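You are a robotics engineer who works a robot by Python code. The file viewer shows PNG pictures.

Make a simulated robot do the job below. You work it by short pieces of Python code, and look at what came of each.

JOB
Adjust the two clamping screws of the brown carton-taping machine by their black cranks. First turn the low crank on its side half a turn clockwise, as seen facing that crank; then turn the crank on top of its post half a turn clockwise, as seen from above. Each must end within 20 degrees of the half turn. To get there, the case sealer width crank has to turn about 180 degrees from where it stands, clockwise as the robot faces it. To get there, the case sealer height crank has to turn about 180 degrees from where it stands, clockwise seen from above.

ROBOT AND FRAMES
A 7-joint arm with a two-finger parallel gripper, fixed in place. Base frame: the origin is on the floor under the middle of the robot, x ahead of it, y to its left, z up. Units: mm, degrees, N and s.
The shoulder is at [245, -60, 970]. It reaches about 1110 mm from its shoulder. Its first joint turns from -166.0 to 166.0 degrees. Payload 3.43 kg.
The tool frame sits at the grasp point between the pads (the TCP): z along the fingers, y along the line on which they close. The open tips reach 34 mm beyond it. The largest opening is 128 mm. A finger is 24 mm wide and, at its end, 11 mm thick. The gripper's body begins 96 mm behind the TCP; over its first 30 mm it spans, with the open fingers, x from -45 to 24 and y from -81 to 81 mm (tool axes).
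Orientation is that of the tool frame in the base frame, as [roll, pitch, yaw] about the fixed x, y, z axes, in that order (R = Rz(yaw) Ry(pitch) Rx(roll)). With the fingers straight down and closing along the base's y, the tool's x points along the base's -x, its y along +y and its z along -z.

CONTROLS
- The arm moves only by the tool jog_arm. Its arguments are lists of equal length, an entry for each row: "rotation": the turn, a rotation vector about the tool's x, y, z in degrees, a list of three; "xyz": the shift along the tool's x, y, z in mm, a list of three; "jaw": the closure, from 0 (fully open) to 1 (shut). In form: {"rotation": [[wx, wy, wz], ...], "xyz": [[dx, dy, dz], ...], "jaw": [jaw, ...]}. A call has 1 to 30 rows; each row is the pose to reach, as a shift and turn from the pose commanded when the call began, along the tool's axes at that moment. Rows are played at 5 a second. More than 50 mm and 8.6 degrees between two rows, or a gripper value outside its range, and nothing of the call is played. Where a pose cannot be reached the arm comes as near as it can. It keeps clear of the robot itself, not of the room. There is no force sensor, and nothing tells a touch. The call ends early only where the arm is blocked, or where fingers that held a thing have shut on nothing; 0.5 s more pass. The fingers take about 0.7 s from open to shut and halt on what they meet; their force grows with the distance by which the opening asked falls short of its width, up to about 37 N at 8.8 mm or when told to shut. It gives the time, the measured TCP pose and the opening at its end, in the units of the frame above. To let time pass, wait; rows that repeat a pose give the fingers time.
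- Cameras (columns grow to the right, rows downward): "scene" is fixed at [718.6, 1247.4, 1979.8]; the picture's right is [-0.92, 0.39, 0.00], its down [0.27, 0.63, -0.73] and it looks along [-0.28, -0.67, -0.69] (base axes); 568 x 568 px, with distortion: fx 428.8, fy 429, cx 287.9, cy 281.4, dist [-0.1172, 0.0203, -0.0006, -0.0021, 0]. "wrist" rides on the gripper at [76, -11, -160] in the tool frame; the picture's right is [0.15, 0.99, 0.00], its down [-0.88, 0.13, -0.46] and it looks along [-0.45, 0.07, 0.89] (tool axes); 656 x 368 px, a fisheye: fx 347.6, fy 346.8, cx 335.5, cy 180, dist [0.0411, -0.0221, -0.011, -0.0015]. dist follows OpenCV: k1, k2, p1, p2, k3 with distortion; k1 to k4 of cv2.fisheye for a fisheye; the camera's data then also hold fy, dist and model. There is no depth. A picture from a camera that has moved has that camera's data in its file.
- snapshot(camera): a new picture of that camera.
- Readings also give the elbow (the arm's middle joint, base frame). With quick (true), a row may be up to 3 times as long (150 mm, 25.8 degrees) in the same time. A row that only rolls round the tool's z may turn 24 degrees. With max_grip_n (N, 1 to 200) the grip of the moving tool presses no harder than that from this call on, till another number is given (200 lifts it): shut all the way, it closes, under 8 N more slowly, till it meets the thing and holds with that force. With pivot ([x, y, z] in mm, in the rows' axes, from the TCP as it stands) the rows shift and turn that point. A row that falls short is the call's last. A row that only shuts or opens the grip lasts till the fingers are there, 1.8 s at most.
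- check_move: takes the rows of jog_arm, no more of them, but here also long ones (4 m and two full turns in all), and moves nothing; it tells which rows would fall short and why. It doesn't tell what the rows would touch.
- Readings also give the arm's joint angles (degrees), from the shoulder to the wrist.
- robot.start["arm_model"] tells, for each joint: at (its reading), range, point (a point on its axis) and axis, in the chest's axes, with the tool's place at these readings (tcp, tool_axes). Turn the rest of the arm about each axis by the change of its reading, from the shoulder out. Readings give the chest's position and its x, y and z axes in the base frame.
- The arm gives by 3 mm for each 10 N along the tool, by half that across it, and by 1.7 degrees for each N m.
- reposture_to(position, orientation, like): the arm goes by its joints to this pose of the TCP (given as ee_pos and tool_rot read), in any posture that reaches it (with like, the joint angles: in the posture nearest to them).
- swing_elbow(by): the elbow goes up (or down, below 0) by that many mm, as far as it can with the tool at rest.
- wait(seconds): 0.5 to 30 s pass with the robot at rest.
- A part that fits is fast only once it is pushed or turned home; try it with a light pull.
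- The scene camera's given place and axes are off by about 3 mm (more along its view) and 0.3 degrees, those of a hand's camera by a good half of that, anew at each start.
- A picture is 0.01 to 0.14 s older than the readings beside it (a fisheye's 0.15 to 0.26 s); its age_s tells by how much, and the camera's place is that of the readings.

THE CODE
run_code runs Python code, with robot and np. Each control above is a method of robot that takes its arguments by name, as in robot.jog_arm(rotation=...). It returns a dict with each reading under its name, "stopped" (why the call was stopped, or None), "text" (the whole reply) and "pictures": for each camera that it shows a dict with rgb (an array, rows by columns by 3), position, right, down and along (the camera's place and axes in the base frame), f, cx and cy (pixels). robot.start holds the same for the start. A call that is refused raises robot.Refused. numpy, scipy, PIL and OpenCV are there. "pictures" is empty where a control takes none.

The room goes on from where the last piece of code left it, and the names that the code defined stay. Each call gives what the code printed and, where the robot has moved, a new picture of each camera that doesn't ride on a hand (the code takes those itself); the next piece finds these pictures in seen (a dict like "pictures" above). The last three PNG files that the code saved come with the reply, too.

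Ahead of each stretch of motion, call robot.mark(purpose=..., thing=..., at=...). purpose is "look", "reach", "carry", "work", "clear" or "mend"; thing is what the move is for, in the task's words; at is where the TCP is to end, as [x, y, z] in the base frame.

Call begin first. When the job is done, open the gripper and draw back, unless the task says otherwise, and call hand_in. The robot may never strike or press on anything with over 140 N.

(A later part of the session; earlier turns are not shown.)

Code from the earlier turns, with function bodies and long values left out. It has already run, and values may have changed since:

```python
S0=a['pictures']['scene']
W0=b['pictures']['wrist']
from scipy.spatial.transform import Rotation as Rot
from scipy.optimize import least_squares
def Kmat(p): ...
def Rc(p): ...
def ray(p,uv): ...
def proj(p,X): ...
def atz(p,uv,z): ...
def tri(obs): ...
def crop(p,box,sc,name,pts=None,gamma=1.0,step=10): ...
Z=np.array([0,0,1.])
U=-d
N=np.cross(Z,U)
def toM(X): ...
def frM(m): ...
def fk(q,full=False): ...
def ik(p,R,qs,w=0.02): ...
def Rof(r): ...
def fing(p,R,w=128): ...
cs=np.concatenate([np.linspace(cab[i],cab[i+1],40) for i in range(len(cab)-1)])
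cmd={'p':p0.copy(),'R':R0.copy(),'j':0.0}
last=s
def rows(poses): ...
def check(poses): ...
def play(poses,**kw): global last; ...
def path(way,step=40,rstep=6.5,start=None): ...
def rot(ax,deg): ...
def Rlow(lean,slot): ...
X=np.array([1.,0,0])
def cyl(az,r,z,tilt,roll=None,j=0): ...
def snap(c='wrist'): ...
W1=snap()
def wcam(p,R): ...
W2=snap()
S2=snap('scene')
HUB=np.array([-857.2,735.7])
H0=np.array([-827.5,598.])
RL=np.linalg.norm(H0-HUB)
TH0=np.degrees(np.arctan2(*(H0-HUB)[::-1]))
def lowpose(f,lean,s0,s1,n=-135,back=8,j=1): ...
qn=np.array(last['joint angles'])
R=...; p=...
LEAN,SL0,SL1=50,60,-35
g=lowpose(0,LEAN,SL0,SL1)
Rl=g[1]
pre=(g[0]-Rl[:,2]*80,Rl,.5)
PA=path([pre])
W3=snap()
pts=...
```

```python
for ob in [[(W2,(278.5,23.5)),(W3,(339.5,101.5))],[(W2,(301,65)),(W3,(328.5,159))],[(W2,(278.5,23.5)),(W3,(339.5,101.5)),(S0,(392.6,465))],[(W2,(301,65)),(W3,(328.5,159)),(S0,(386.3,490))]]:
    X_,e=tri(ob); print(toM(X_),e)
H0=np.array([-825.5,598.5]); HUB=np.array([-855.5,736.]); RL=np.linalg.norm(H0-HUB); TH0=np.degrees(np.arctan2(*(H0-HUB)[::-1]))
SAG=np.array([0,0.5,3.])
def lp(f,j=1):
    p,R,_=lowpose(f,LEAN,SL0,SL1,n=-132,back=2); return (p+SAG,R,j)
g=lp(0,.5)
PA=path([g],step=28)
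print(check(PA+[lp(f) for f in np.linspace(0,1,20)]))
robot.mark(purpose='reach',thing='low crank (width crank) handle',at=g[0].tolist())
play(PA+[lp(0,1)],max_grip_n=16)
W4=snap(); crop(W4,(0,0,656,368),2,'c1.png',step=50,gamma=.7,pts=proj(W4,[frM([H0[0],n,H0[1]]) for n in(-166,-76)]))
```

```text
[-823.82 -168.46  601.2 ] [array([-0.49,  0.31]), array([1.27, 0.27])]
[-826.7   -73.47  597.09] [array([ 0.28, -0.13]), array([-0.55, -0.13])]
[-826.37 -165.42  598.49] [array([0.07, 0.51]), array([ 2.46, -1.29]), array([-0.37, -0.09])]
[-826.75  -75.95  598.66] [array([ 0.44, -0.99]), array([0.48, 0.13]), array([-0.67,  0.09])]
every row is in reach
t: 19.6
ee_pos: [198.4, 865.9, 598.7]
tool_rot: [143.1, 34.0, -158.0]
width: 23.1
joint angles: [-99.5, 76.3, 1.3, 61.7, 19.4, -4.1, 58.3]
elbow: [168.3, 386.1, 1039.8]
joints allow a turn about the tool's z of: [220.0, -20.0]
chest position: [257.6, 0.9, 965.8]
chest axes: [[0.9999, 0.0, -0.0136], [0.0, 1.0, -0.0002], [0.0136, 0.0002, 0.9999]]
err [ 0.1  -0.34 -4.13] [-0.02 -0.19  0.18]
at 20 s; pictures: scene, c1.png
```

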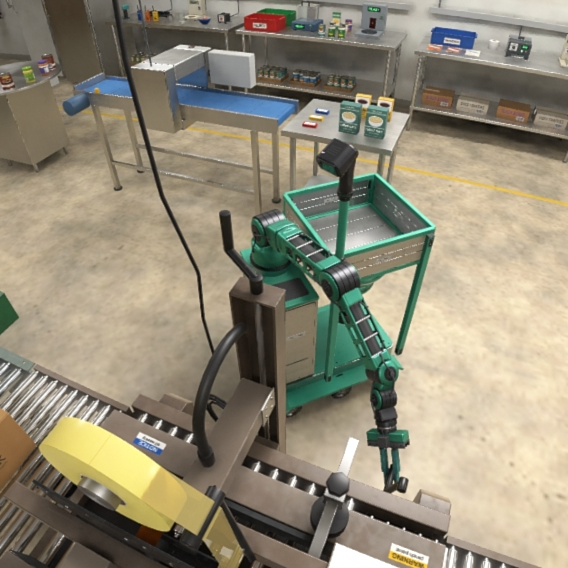

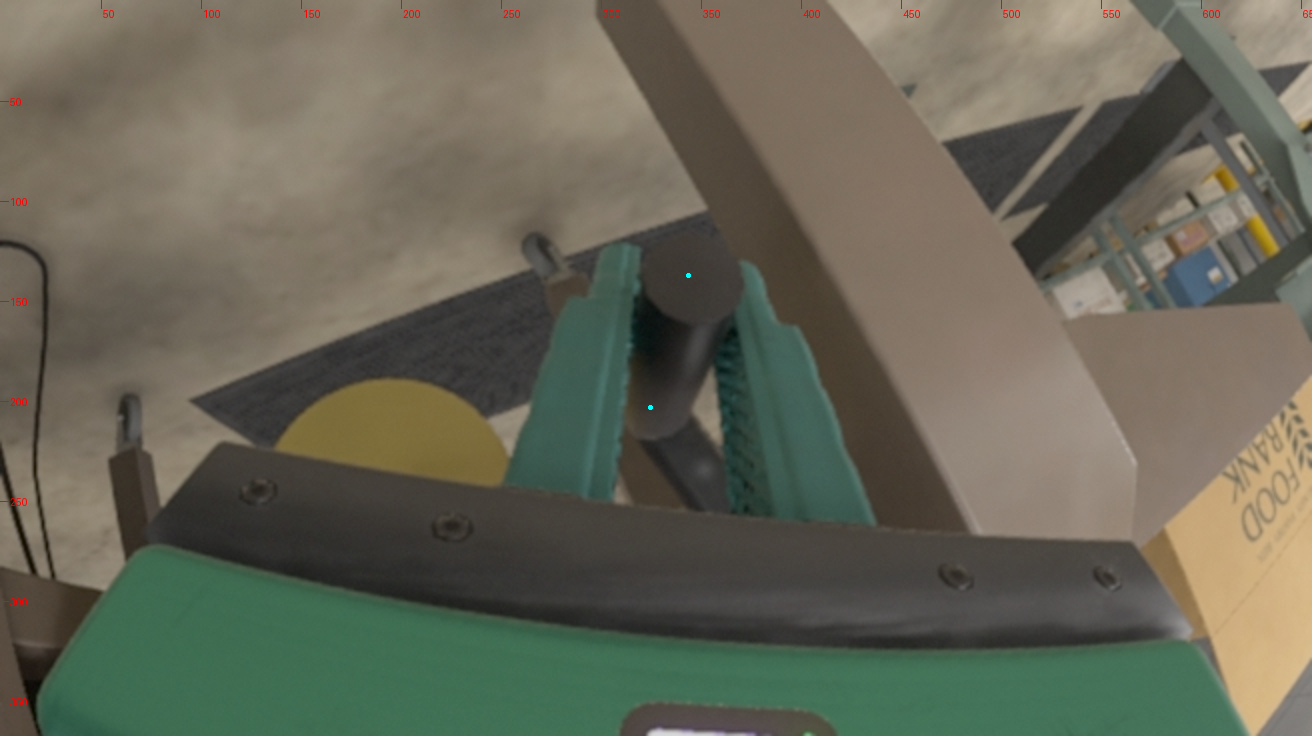

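```python
def ease(a,b,n):
    v=np.ones(n); v[0]=v[-1]=.45; return a+(b-a)*np.cumsum(v)/v.sum()
robot.mark(purpose='work',thing='low crank (width crank), half a turn clockwise',at=lp(1)[0].tolist())
play([lp(f) for f in ease(0,1/3,10)])
def hp(f,n): th=np.radians(TH0-180*f); return frM([HUB[0]+RL*np.cos(th),n,HUB[1]+RL*np.sin(th)])
W5=snap(); crop(W5,(0,0,656,368),2,'c1.png',step=50,gamma=.7,pts=proj(W5,[hp(1/3,n) for n in(-166,-76)]))
S5=snap('scene'); crop(S5,(350,400,490,530),7,'c2.png',gamma=.7,pts=proj(S5,[hp(1/3,n) for n in(-166,-76)]))
```

```text
t: 22.1
ee_pos: [103.4, 961.4, 641.2]
tool_rot: [112.3, 18.0, -172.2]
width: 23.0
joint angles: [-99.3, 87.8, 8.2, 39.8, 12.1, -17.1, 68.9]
elbow: [165.9, 388.3, 945.5]
joints allow a turn about the tool's z of: [230.0, -20.0]
chest position: [257.6, 0.8, 965.8]
chest axes: [[0.9999, 0.0, -0.0136], [0.0, 1.0, -0.0001], [0.0136, 0.0001, 0.9999]]
err [-1.29 -0.01 -3.8 ] [ 0.17 -0.22 -0.23]
at 22 s; pictures: scene, c1.png, c2.png
```

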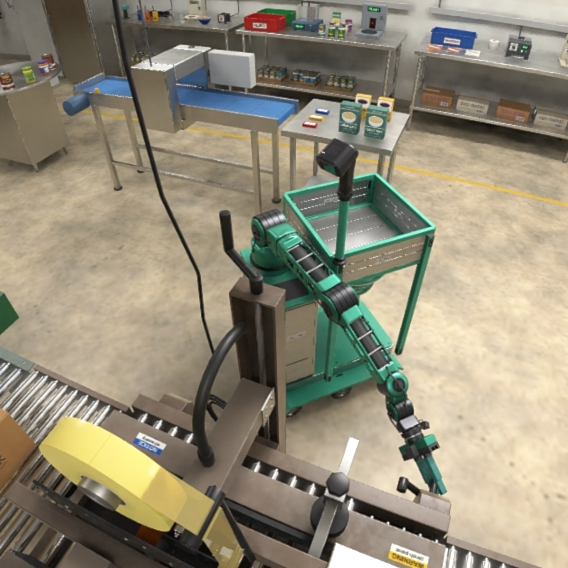

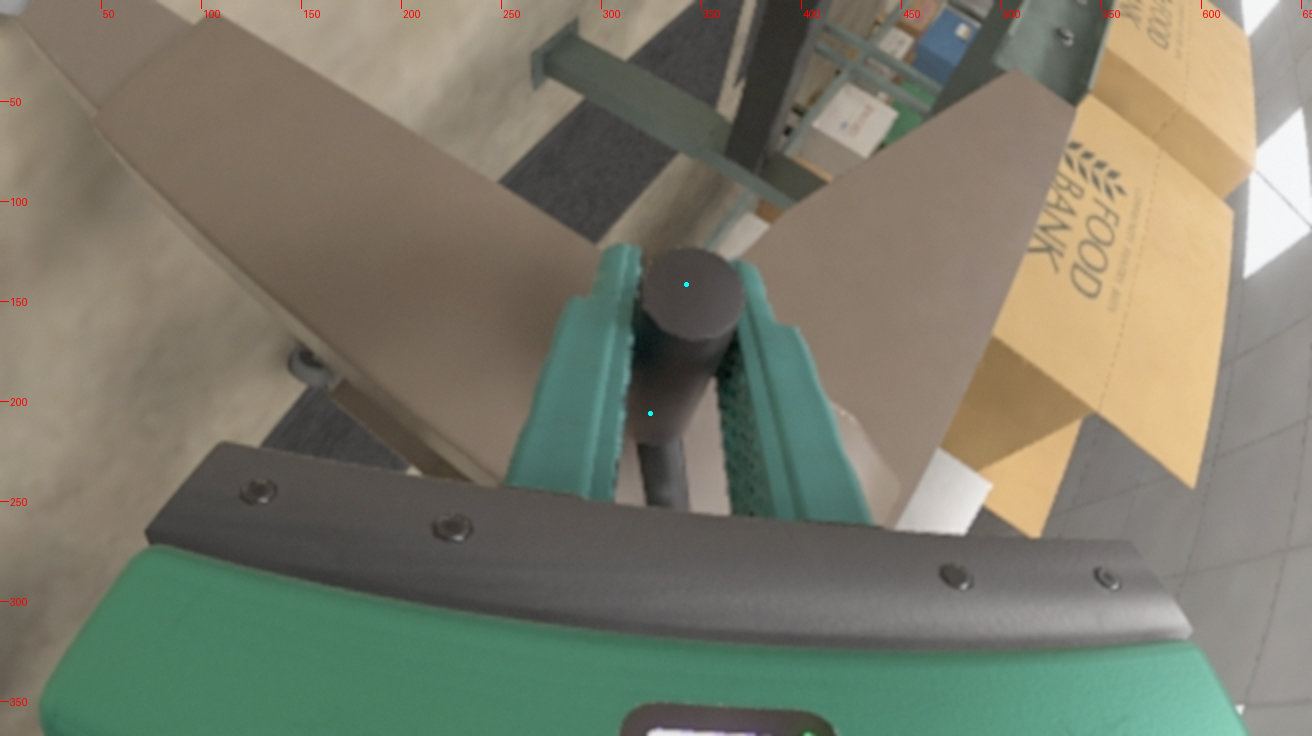

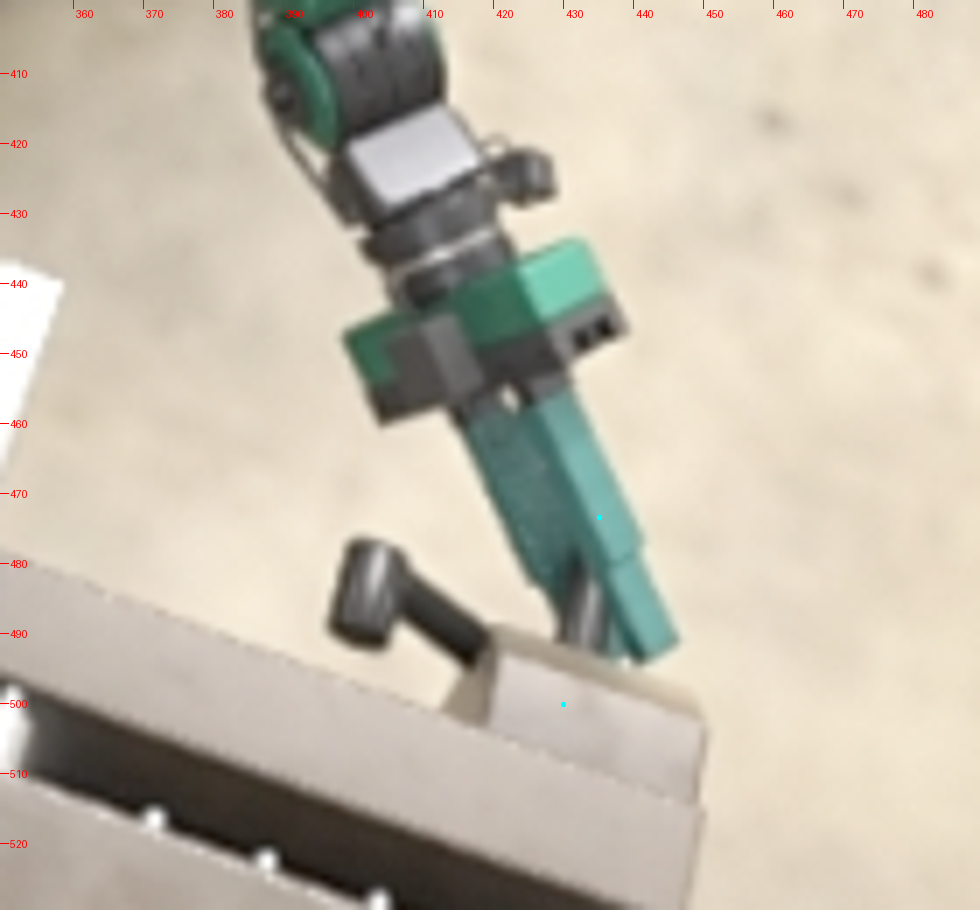

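```python
PA=[lp(f) for f in ease(1/3,1,18)]
c=check(PA); print(c)
if c.startswith('every'):
    play(PA)
    W6=snap(); crop(W6,(0,0,656,368),2,'c1.png',step=50,gamma=.7,pts=proj(W6,[hp(1,n) for n in(-166,-76)]))
    S6=snap('scene'); crop(S6,(350,400,490,530),7,'c2.png',gamma=.7,pts=proj(S6,[hp(1,n) for n in(-166,-76)]))
```

```text
every row is in reach
t: 26.1
ee_pos: [154.8, 911.5, 874.6]
tool_rot: [61.6, -21.8, -169.6]
width: 22.6
joint angles: [-89.4, 77.6, 14.5, 61.6, -13.2, -74.6, 86.9]
elbow: [239.3, 395.5, 1028.4]
joints allow a turn about the tool's z of: [190.0, -110.0]
chest position: [257.5, 1.0, 965.8]
chest axes: [[0.9999, 0.0, -0.0136], [0.0, 1.0, -0.0003], [0.0136, 0.0003, 0.9999]]
err [-1.77  2.83 -1.02] [0.15 0.19 0.31]
at 26 s; pictures: scene, c1.png, c2.png
```

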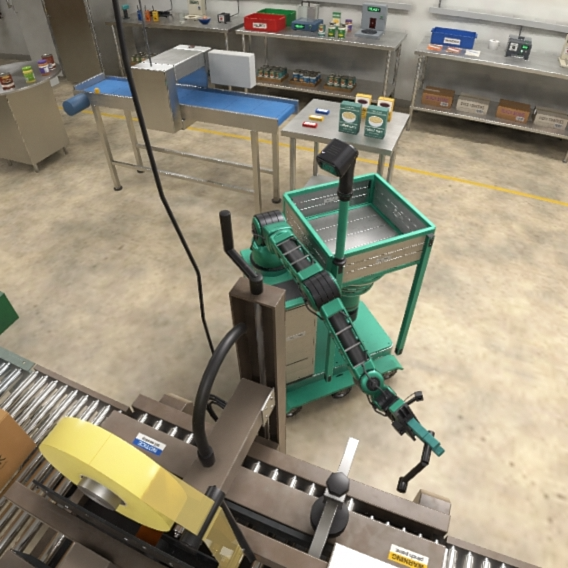

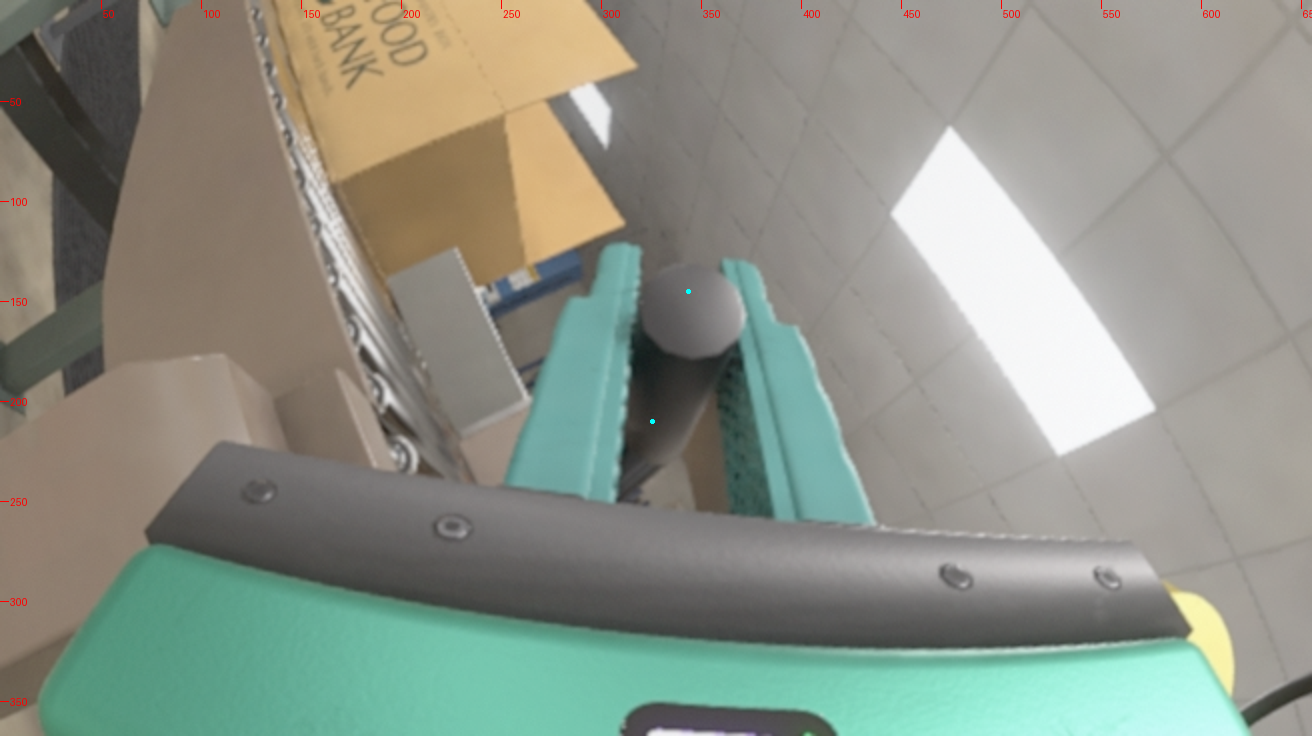

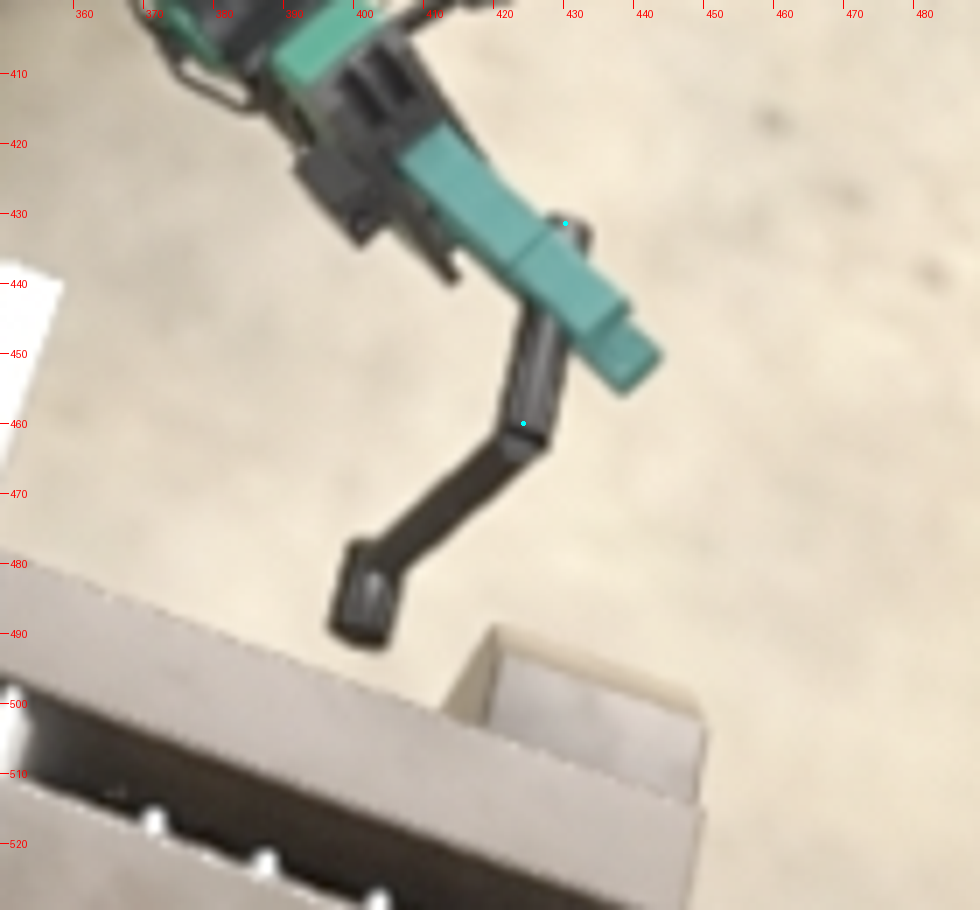

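```python
X_,e=tri([(W6,(345.5,155)),(S6,(430.8,432.5))]); m=toM(X_); print(m,e,np.degrees(np.arctan2(m[2]-HUB[1],m[0]-HUB[0]))-360-TH0)
for z in (1250,1280,1300,1320,1340):
    hb=atz(S0,(256,290.5),z)
    zt=least_squares(lambda h:proj(S0,[hb[0],hb[1],h[0]])-[255.8,277],[z+30]).x[0]
    hr=atz(S0,(228.2,249.5),zt+4)
    zh=least_squares(lambda h:proj(S0,[hr[0],hr[1],h[0]])-[224.5,212.5],[z+130]).x[0]
    dist=np.linalg.norm(np.r_[hr[:2],zh]-S0['position'])
    print(z,toM(hb),zt,toM(hr),zh,'R',np.linalg.norm((hr-hb)[:2]),'dia',10.7*dist/429,'hubdia',13*np.linalg.norm(hb-S0['position'])/429)
# post's vertical edges: wrist W1 against scene
def vedge(obs):
    A=[];b=[]
    for p,uv in obs:
        d=ray(p,uv); n=np.array([-d[1],d[0]]); n/=np.linalg.norm(n); A.append(n); b.append(n@p['position'][:2])
    x=np.linalg.lstsq(np.array(A),np.array(b),rcond=None)[0]; return toM(np.r_[x,0]),np.array(A)@x-b
print(vedge([(S0,(240,276.5)),(W1,(497,38)),(W1,(655,139)),(W0,(568,40)),(W0,(655,66))]))
print(vedge([(S0,(285,289.5)),(S0,(285.5,440)),(W1,(525,17)),(W1,(655,88)),(W0,(590,25.5)),(W0,(655,39))]))
crop(W1,(480,0,656,180),6,'c1.png',gamma=.7)
```

```text
[-885.46 -160.55  875.17] [array([-0.11, -5.12]), array([-0.76,  0.24])] -180.15996153433412
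1250 [-375.27 -150.01 1250.  ] 1294.43170923273 [-270.18 -212.39 1298.43] 1409.955716433094 R 122.20739111267916 dia 25.594721465038717 hubdia 31.626625916495577
1280 [-389.93 -123.07 1280.  ] 1322.6052481718034 [-289.28 -182.72 1326.61] 1433.517907878977 R 116.99958902428017 dia 24.536418794368416 hubdia 30.326545377313796
1300 [-399.71 -105.11 1300.  ] 1341.3876074634627 [-302.01 -162.93 1345.39] 1449.2260355014537 R 113.5277642606284 dia 23.830883680728007 hubdia 29.45982501785927
1320 [-409.48  -87.15 1320.  ] 1360.169966775902 [-314.74 -143.15 1364.17] 1464.9341631441423 R 110.05597793311291 dia 23.12534856626779 hubdia 28.593104658404744
1340 [-419.26  -69.19 1340.  ] 1378.9523260662697 [-327.47 -123.37 1382.95] 1480.6422907726899 R 106.58423384794139 dia 22.41981345257685 hubdia 27.726384298950222
(array([-406.17,  -62.83,    0.  ]), array([-16.15,  -5.22, -14.25,   0.29,   3.23]))
(array([-482.6 ,  -86.99,    0.  ]), array([ -3.52,  -4.78, -12.17,  -6.37,   6.9 ,   4.2 ]))
at 26 s; pictures: c1.png
```

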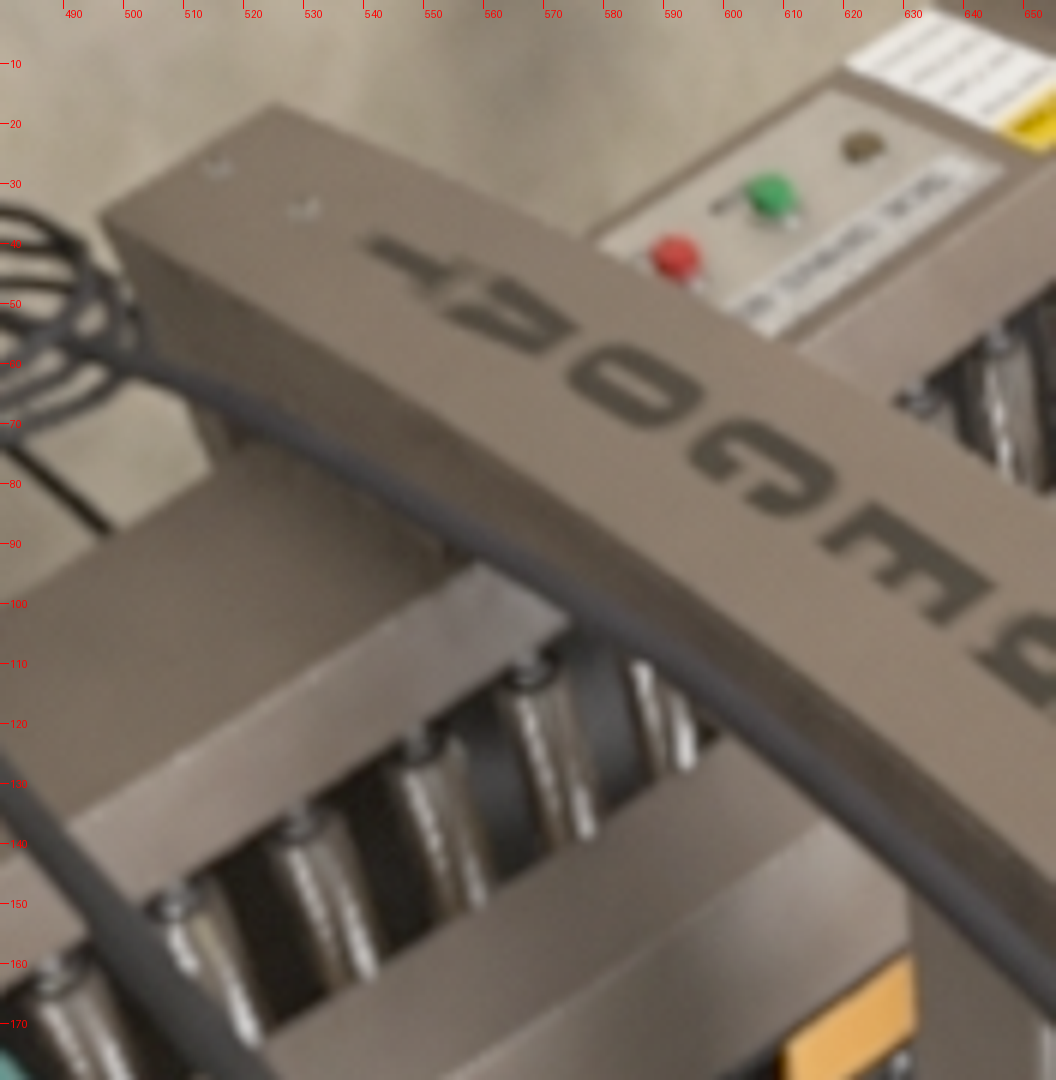

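```python
def Rtop(slot,tilt=0,roll=0):
    e=U*np.cos(np.radians(slot))+N*np.sin(np.radians(slot))
    z=-e*np.cos(np.radians(tilt))+Z*np.sin(np.radians(tilt)); x=-Z*np.cos(np.radians(tilt))-e*np.sin(np.radians(tilt))
    return np.c_[x,np.cross(z,x),z]@rot(Z,roll)
Rn=cmd['R']; print(Rn, Rtop(-45,26,-90),Rtop(-45,26,90))
HT=np.array([-409.5,-87.]); HH=np.array([-314.7,-143.]); ZT=1425
def tp(f,s0,s1,tilt=0,j=1):
    r=np.linalg.norm(HH-HT); th=np.arctan2(*(HH-HT)[::-1])-np.pi*f
    return (frM([HT[0]+r*np.cos(th),HT[1]+r*np.sin(th),ZT]),Rtop(s0+(s1-s0)*f,tilt),j)
for sg in(1,-1): print(sg,np.degrees(Rot.from_matrix(Rn.T@Rtop(-48,20,sg*90)).magnitude()))
```

```text
[[-0.92  0.4   0.02]
 [-0.16 -0.41  0.9 ]
 [ 0.37  0.82  0.44]] [[ 1.    0.    0.01]
 [-0.01  0.44  0.9 ]
 [-0.   -0.9   0.44]] [[-1.   -0.    0.01]
 [ 0.01 -0.44  0.9 ]
 [-0.    0.9   0.44]]
1 25.93285284844577
-1 154.9029032949215
at 26 s; pictures: none, as the robot has not moved
```

```python
pc=cmd['p'].copy()
opn=[(pc,Rn,.5)]
back=(pc-Rn[:,2]*75-N*10,Rn,.5)
view=(frM([-385,-310,1335]),Rtop(-76,8,0),.4)
way=[back,(frM([-690,-255,965]),Rtop(-48,16,72),.45),(frM([-530,-295,1160]),Rtop(-60,8,35),.4),view]
PA=path(way); print(len(PA),check(PA))
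q=np.array(last['joint angles'])
for i,(p,R,j) in enumerate(PA):
    q,e=ik(p,R,q,w=.3); print(i,toM(p).round(),q.round(),round(e,1),fk(q,True)[2][[3,5]].round().tolist())
for s0,s1,t in [(-65,-110,0),(-65,-125,0),(-65,-125,12),(-65,-140,15)]:
    ps=[tp(f,s0,s1,t) for f in np.linspace(0,1,12)]
    ap=[(ps[0][0]-ps[0][1][:,2]*90,ps[0][1],.5)]
    print(s0,s1,t,len(PA[1::2]),check(PA[1::2]+ap+ps))
```

```text
24 would fall short: row 21, 22, 23, 24 (row 21: joint 6 at its end (1 is at the shoulder); short by 28.0 mm and 5.0 degrees; another posture of the arm reaches the last pose)
0 [-877. -143.  869.] [-89.  76.  13.  66. -14. -78.  87.] 0.2 [[245.0, 393.0, 1037.0], [150.0, 671.0, 758.0]]
1 [-860. -165.  855.] [-89.  75.  12.  72. -15. -83.  87.] 0.2 [[242.0, 392.0, 1046.0], [146.0, 643.0, 745.0]]
2 [-838. -191.  843.] [-90.  74.  10.  79. -16. -88.  88.] 0.3 [[235.0, 390.0, 1058.0], [143.0, 609.0, 732.0]]
3 [-816. -211.  840.] [-91.  72.   9.  85. -15. -92.  87.] 0.2 [[231.0, 386.0, 1075.0], [145.0, 579.0, 732.0]]
4 [-796. -225.  846.] [-91.  69.   8.  91. -14. -95.  84.] 0.2 [[231.0, 380.0, 1098.0], [150.0, 552.0, 742.0]]
5 [-775. -235.  861.] [-90.  65.   9.  98. -12. -96.  81.] 0.2 [[237.0, 371.0, 1126.0], [157.0, 528.0, 761.0]]
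6 [-755. -242.  881.] [-89.  61.  10. 103.  -9. -96.  75.] 0.3 [[248.0, 358.0, 1157.0], [166.0, 506.0, 789.0]]
7 [-734. -247.  906.] [-86.  56.  13. 109.  -7. -95.  68.] 0.5 [[265.0, 341.0, 1190.0], [175.0, 485.0, 821.0]]
8 [-713. -251.  934.] [-81.  52.  18. 114.  -5. -93.  60.] 0.9 [[289.0, 320.0, 1221.0], [184.0, 465.0, 857.0]]
9 [-691. -255.  964.] [-75.  48.  25. 119.  -4. -91.  49.] 1.5 [[322.0, 295.0, 1248.0], [193.0, 444.0, 894.0]]
10 [-668. -260.  994.] [-65.  45.  36. 123.  -4. -88.  36.] 2.5 [[367.0, 267.0, 1266.0], [200.0, 423.0, 930.0]]
11 [-644. -266. 1024.] [-53.  47.  51. 127.  -5. -87.  20.] 4.0 [[428.0, 239.0, 1264.0], [207.0, 401.0, 964.0]]
12 [-620. -272. 1053.] [-40.  55.  69. 130.  -6. -86.  -3.] 5.5 [[508.0, 217.0, 1222.0], [212.0, 380.0, 997.0]]
13 [-596. -279. 1083.] [-33.  69.  85. 133.  -9. -87. -32.] 6.4 [[579.0, 210.0, 1128.0], [214.0, 358.0, 1030.0]]
14 [-571. -285. 1112.] [-33.  83.  97. 135. -17. -90. -63.] 5.2 [[601.0, 221.0, 1034.0], [216.0, 337.0, 1065.0]]
15 [-547. -291. 1140.] [-35.  89. 106. 136. -23. -96. -86.] 3.0 [[595.0, 234.0, 988.0], [219.0, 316.0, 1100.0]]
16 [-523. -296. 1169.] [ -37.   91.  112.  137.  -28. -101. -102.] 1.6 [[587.0, 244.0, 980.0], [223.0, 297.0, 1133.0]]
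17 [-499. -300. 1197.] [ -38.   90.  117.  137.  -30. -106. -114.] 1.0 [[582.0, 249.0, 989.0], [227.0, 281.0, 1164.0]]
18 [-476. -303. 1224.] [ -38.   88.  122.  137.  -32. -111. -124.] 0.7 [[580.0, 250.0, 1006.0], [231.0, 266.0, 1193.0]]
19 [-454. -306. 1252.] [ -38.   86.  126.  136.  -32. -115. -133.] 0.5 [[578.0, 249.0, 1024.0], [235.0, 252.0, 1221.0]]
20 [-431. -307. 1279.] [ -40.   87.  132.  135.  -28. -115. -142.] 9.6 [[575.0, 254.0, 1018.0], [246.0, 244.0, 1242.0]]
21 [-409. -309. 1305.] [ -42.   90.  139.  134.  -21. -115. -149.] 17.4 [[562.0, 268.0, 1004.0], [256.0, 236.0, 1262.0]]
22 [-393. -310. 1326.] [ -46.   91.  146.  133.  -13. -115. -154.] 21.6 [[546.0, 284.0, 995.0], [262.0, 230.0, 1278.0]]
23 [-385. -310. 1335.] [ -46.   91.  147.  132.  -12. -115. -156.] 23.3 [[546.0, 283.0, 1000.0], [265.0, 227.0, 1286.0]]
-65 -110 0 12 would fall short: row 11, 12, 13, 14, 15, 16, 17, 18, 19, 20 (row 11: joint 6 at its end (1 is at the shoulder); short by 63.0 mm and 11.0 degrees; another posture of the arm reaches the last pose)
-65 -125 0 12 would fall short: row 11, 12, 13, 14, 15, 16, 17, 18, 19, 20, 21 (row 11: joint 6 at its end (1 is at the shoulder); short by 63.0 mm and 11.0 degrees; another posture of the arm reaches the last pose)
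-65 -125 12 12 would fall short: row 11, 12, 13, 14, 15, 16, 17 (row 11: joint 6 at its end (1 is at the shoulder); short by 63.0 mm and 11.0 degrees; another posture of the arm reaches the last pose)
-65 -140 15 12 would fall short: row 11, 12, 13, 14, 15, 16, 17, 25 (row 11: joint 6 at its end (1 is at the shoulder); short by 63.0 mm and 11.0 degrees; no clear posture reaches the last pose from here; it does with the tool turned by [-8.0, 1.0, 29.0] degrees about the base axes)
at 26 s; pictures: scene
```

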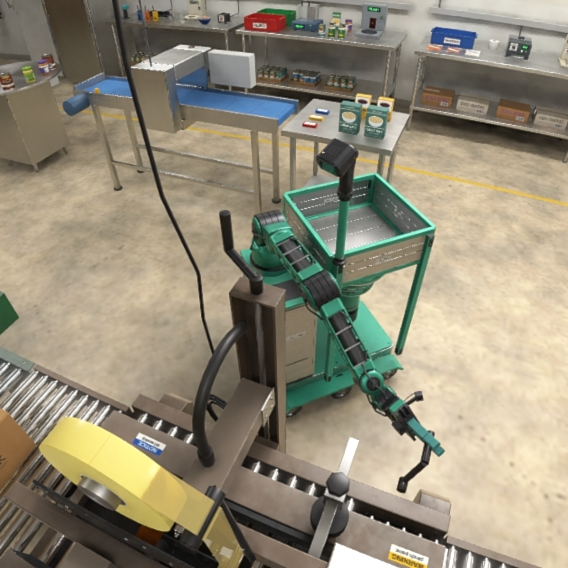

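```python
back=(pc-Rn[:,2]*70-N*12+Z*6,rot(X,-7)@Rn,.45)
view=cyl(65,525,1335,88,-3,j=.4)
way=[back,cyl(88,770,915,88,-75,j=.45),cyl(76,620,1110,82,-38,j=.4),view]
PA=path(way); print(len(PA),check(PA))
q=np.array(last['joint angles'])
for i,(p,R,j) in enumerate(PA):
    q,e=ik(p,R,q,w=.3); print(i,toM(p).round(),q.round(),round(e,1),fk(q,True)[2][[3,5]].round().tolist(),[(R.T@(hp(1,n)-p)).round().tolist() for n in(-166,-100)] if i<5 else '')
for s0,s1,t in [(-70,-110,0),(-70,-120,0),(-70,-120,12),(-70,-130,12)]:
    ps=[tp(f,s0,s1,t) for f in np.linspace(0,1,12)]
    ap=[(ps[0][0]-ps[0][1][:,2]*90,ps[0][1],.5)]
    print(s0,s1,t,len(PA[1::2]),check(PA[1::2]+ap+ps))
print(proj(wcam(*view[:2]),[frM([*HT,1320]),frM([*HT,1360]),frM([*HH,1364]),frM([*HH,1465])]))
```

```text
25 every row is in reach
0 [-877. -144.  870.] [-88.  76.  14.  67. -14. -77.  87.] 0.2 [[248.0, 392.0, 1044.0], [149.0, 668.0, 765.0]] [[22.0, -3.0, -7.0], [-28.0, -2.0, 36.0]]
1 [-860. -168.  860.] [-87.  73.  15.  75. -14. -79.  86.] 0.3 [[253.0, 388.0, 1067.0], [144.0, 635.0, 765.0]] [[18.0, -2.0, 23.0], [-32.0, 1.0, 66.0]]
2 [-837. -193.  850.] [-86.  70.  17.  84. -13. -82.  85.] 0.3 [[261.0, 381.0, 1092.0], [143.0, 595.0, 770.0]] [[16.0, -1.0, 58.0], [-32.0, 4.0, 102.0]]
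3 [-814. -208.  845.] [-85.  66.  17.  92. -12. -82.  83.] 0.2 [[270.0, 373.0, 1116.0], [150.0, 564.0, 780.0]] [[22.0, -2.0, 85.0], [-26.0, 4.0, 130.0]]
4 [-790. -214.  847.] [-83.  63.  17.  98. -10. -81.  81.] 0.2 [[280.0, 363.0, 1142.0], [164.0, 539.0, 795.0]] [[33.0, -5.0, 105.0], [-15.0, -0.0, 151.0]]
5 [-766. -214.  854.] [-82.  59.  17. 103.  -8. -79.  79.] 0.2 [[290.0, 350.0, 1169.0], [183.0, 519.0, 816.0]] 
6 [-740. -210.  865.] [-81.  55.  16. 107.  -5. -77.  77.] 0.2 [[296.0, 334.0, 1198.0], [204.0, 502.0, 840.0]] 
7 [-714. -202.  879.] [-80.  51.  14. 111.  -3. -73.  74.] 0.2 [[297.0, 314.0, 1228.0], [226.0, 488.0, 868.0]] 
8 [-687. -195.  897.] [-80.  46.  11. 114.  -2. -70.  71.] 0.3 [[295.0, 292.0, 1258.0], [247.0, 473.0, 897.0]] 
9 [-659. -190.  918.] [-81.  41.   8. 117.  -2. -66.  67.] 0.5 [[293.0, 268.0, 1286.0], [265.0, 457.0, 927.0]] 
10 [-630. -188.  940.] [-80.  36.   6. 121.  -2. -63.  62.] 0.4 [[291.0, 241.0, 1312.0], [281.0, 439.0, 958.0]] 
11 [-601. -189.  964.] [-80.  31.   5. 124.  -2. -60.  58.] 0.4 [[290.0, 210.0, 1337.0], [294.0, 419.0, 988.0]] 
12 [-572. -192.  989.] [-79.  26.   3. 127.  -2. -56.  54.] 0.3 [[287.0, 177.0, 1359.0], [305.0, 397.0, 1018.0]] 
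13 [-543. -198. 1016.] [-78.  21.   2. 129.  -2. -53.  50.] 0.3 [[283.0, 140.0, 1379.0], [315.0, 374.0, 1048.0]] 
14 [-515. -204. 1044.] [-78.  16.   1. 132.  -2. -49.  46.] 0.3 [[278.0, 101.0, 1397.0], [322.0, 350.0, 1078.0]] 
15 [-488. -212. 1073.] [-77.  10.   0. 133.  -1. -46.  43.] 0.3 [[272.0, 61.0, 1410.0], [329.0, 327.0, 1109.0]] 
16 [-462. -219. 1103.] [-76.   5.  -0. 134.  -1. -41.  39.] 0.3 [[264.0, 20.0, 1420.0], [334.0, 305.0, 1139.0]] 
17 [-438. -226. 1134.] [-76.   0.  -1. 135.  -0. -37.  34.] 0.3 [[255.0, -19.0, 1425.0], [338.0, 285.0, 1169.0]] 
18 [-415. -232. 1166.] [-75.  -5.  -2. 135.   1. -33.  30.] 0.3 [[247.0, -55.0, 1427.0], [342.0, 267.0, 1198.0]] 
19 [-394. -237. 1199.] [-74.  -9.  -2. 134.   1. -28.  25.] 0.2 [[238.0, -88.0, 1426.0], [346.0, 250.0, 1228.0]] 
20 [-374. -243. 1231.] [-74. -13.  -2. 133.   2. -24.  19.] 0.2 [[229.0, -117.0, 1423.0], [349.0, 234.0, 1257.0]] 
21 [-355. -248. 1265.] [-73. -16.  -3. 131.   2. -20.  14.] 0.2 [[221.0, -141.0, 1419.0], [353.0, 219.0, 1285.0]] 
22 [-337. -252. 1298.] [-72. -19.  -3. 129.   3. -17.   8.] 0.2 [[214.0, -162.0, 1414.0], [356.0, 205.0, 1314.0]] 
23 [-323. -256. 1323.] [-71. -21.  -4. 127.   3. -14.   4.] 0.2 [[208.0, -175.0, 1411.0], [359.0, 194.0, 1335.0]] 
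24 [-317. -257. 1335.] [-71. -21.  -4. 126.   3. -13.   2.] 0.1 [[206.0, -181.0, 1409.0], [361.0, 189.0, 1344.0]] 
-70 -110 0 12 would fall short: row 18, 19, 20, 21, 22, 23, 24, 25 (row 18: the arm would meet the robot's body; short by 34.0 mm and 4.0 degrees; another posture of the arm reaches the last pose)
-70 -120 0 12 would fall short: row 17, 18, 19, 20, 21, 22, 23, 24, 25 (row 17: the arm would meet the robot's body; short by 11.0 mm and 2.0 degrees; another posture of the arm reaches the last pose)
-70 -120 12 12 would fall short: row 17, 18, 19, 20, 21, 22, 23, 24, 25 (row 17: the arm would meet the robot's body; short by 11.0 mm and 2.0 degrees; another posture of the arm reaches the last pose)
-70 -130 12 12 would fall short: row 17, 18, 19, 20, 21, 22, 23, 24, 25 (row 17: the arm would meet the robot's body; short by 18.0 mm and 3.0 degrees; another posture of the arm reaches the last pose)
[[361.95  86.76]
 [357.49 123.88]
 [280.41 149.47]
 [278.03 248.35]]
at 26 s; pictures: scene
```

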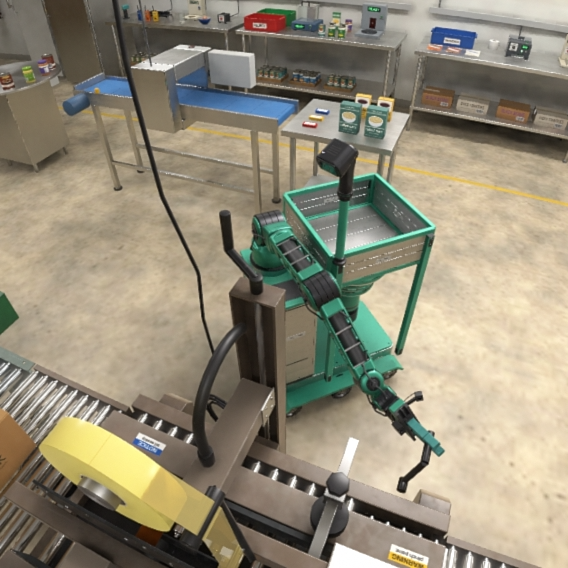

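```python
view=cyl(63,500,1345,89,-2,j=.4)
way=[back,cyl(89,760,915,86,-76,j=.45),cyl(77,590,1120,80,-38,j=.4),view]
PA=path(way); c=check(PA); print(len(PA),c,[toM(p).round().tolist() for p,_,_ in PA[8::2]])
if c.startswith('every'):
    robot.mark(purpose='clear',thing='low crank (width crank)',at=back[0].tolist())
    play([(pc,Rn,.5)]+PA[:4])
    robot.mark(purpose='reach',thing='top crank (height crank) handle',at=view[0].tolist())
    play(PA[4:])
    W7=snap(); crop(W7,(0,0,656,368),2,'c1.png',step=50,gamma=.8)
    S7=snap('scene'); crop(S7,(350,400,490,530),7,'c2.png',gamma=.7,pts=proj(S7,[hp(1,n) for n in(-166,-76)]))
```

```text
26 every row is in reach [[-692.0, -210.0, 895.0], [-638.0, -207.0, 936.0], [-582.0, -215.0, 984.0], [-526.0, -229.0, 1037.0], [-472.0, -245.0, 1094.0], [-422.0, -258.0, 1154.0], [-377.0, -266.0, 1215.0], [-334.0, -271.0, 1278.0], [-298.0, -274.0, 1334.0]]
t: 28.1
ee_pos: [150.1, 807.4, 844.1]
tool_rot: [73.9, -20.6, -174.8]
width: 70.7
joint angles: [-84.9, 67.0, 19.1, 90.9, -12.2, -81.8, 80.8]
elbow: [269.6, 372.2, 1110.6]
joints allow a turn about the tool's z of: [200.0, -150.0]
chest position: [257.5, 0.8, 965.8]
chest axes: [[0.9999, 0.0, -0.0136], [0.0, 1.0, -0.0001], [0.0136, 0.0001, 0.9999]]
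err [-0.99  1.13 -1.44] [-0.12 -0.13 -0.04]
t: 33.6
ee_pos: [467.2, 387.0, 1344.0]
tool_rot: [119.1, 87.7, -177.7]
width: 77.6
joint angles: [-69.7, -26.0, 0.4, 128.1, 7.1, -11.2, 2.9]
elbow: [186.8, -212.8, 1397.3]
joints allow a turn about the tool's z of: [170.0, -170.0]
chest position: [257.6, 0.7, 965.8]
chest axes: [[0.9999, 0.0, -0.0136], [0.0, 1.0, 0.0], [0.0136, 0.0, 0.9999]]
err [-4.2  0.8 -1. ] [ 0.07 -0.03  0.11]
at 34 s; pictures: scene, c1.png, c2.png
```

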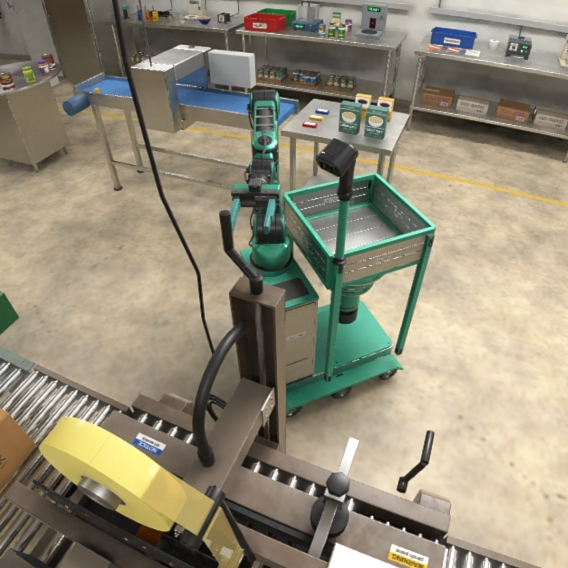

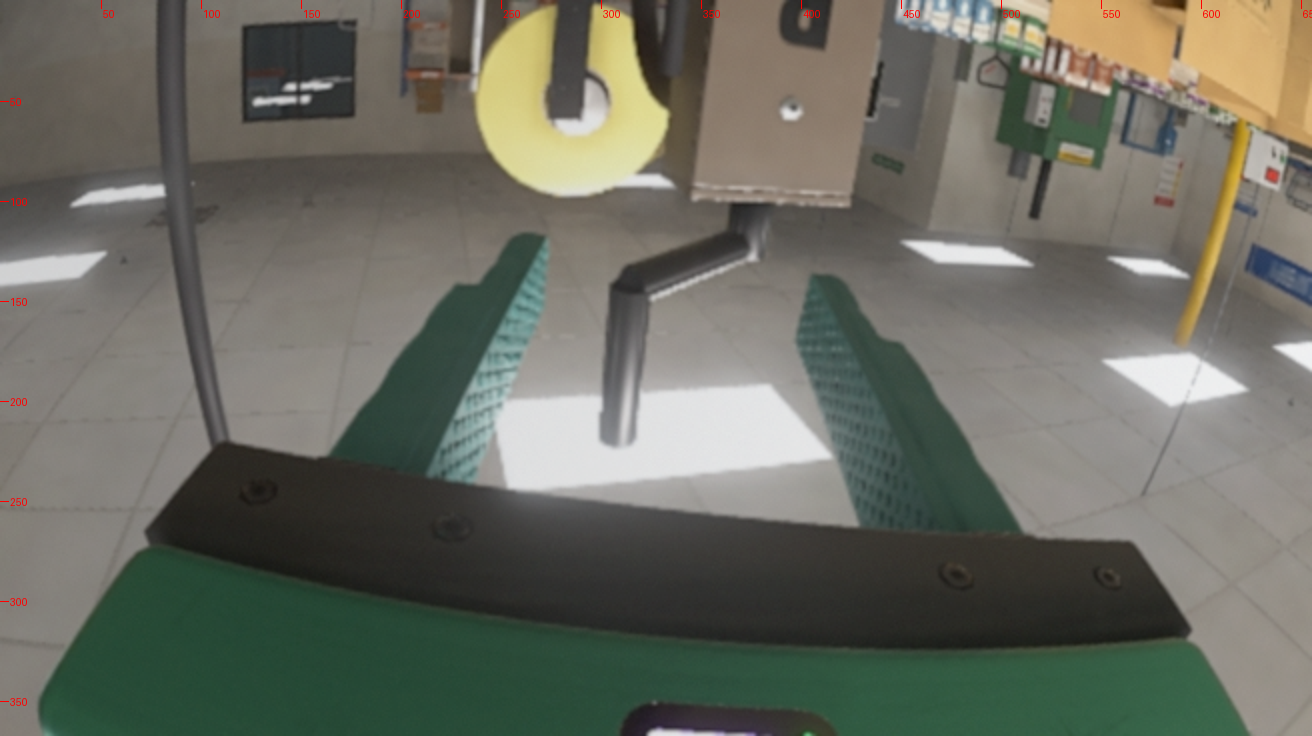

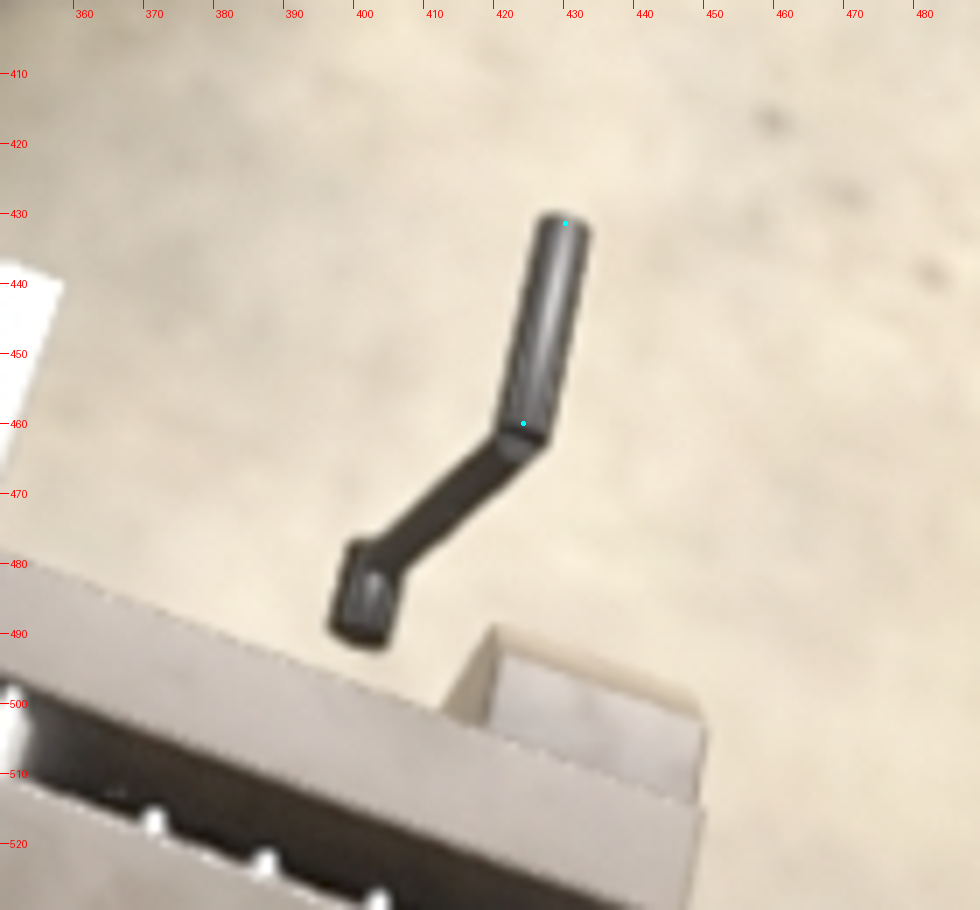

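```python
crop(W7,(285,80,435,235),8,'c1.png',gamma=.7)
for n,w,c in [('top',(308.5,218),(224.5,212.5)),('root',(314.5,143),(228.2,249.5)),('hubtop',(373,126),(255.8,277)),('pc1',(345.5,99),(240,276.5)),('pc2',(424.5,103),(285,289.5))]:
    X_,e=tri([(W7,w),(S0,c)]); print(n,X_,toM(X_),e)
for w in [(85,5),(86,60),(90,120),(98,175),(108,215)]:
    res=[(np.linalg.norm(tri([(W7,w),(S0,c)])[1]),tuple(c)) for c in cs]
    e,c=min(res); X_=tri([(W7,w),(S0,c)])[0]; print('cable',round(e,1),toM(X_))
p,R=np.array(last['ee_pos']),Rof(last)
crop(S7,(210,170,300,260),10,'c2.png',pts=proj(S7,fing(p,R,77.6)),gamma=.7)
```

```text
top [ 554.75  528.04 1483.51] [-334.02 -115.96 1483.51] [array([-0.67,  2.64]), array([0.25, 1.5 ])]
root [ 556.42  529.72 1392.1 ] [-334.04 -113.59 1392.1 ] [array([-0.27,  0.15]), array([0.16, 0.08])]
hubtop [ 531.84  634.98 1391.71] [-426.33  -57.31 1391.71] [array([0.83, 0.11]), array([-0.47,  0.01])]
pc1 [ 549.69  579.5  1352.53] [-374.26  -83.48 1352.53] [array([ 0.41, -0.03]), array([-0.16, -0.04])]
pc2 [ 477.27  655.45 1353.24] [-479.19  -81.86 1353.24] [array([1.31, 0.65]), array([-0.75,  0.3 ])]
cable 1.9 [-150.34 -203.22 1262.48]
cable 1.8 [-149.24 -195.04 1296.51]
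cable 1.3 [-144.35 -187.35 1341.24]
cable 0.5 [-140.81 -178.2  1387.59]
cable 1.4 [-139.53 -169.56 1427.46]
at 34 s; pictures: c1.png, c2.png
```

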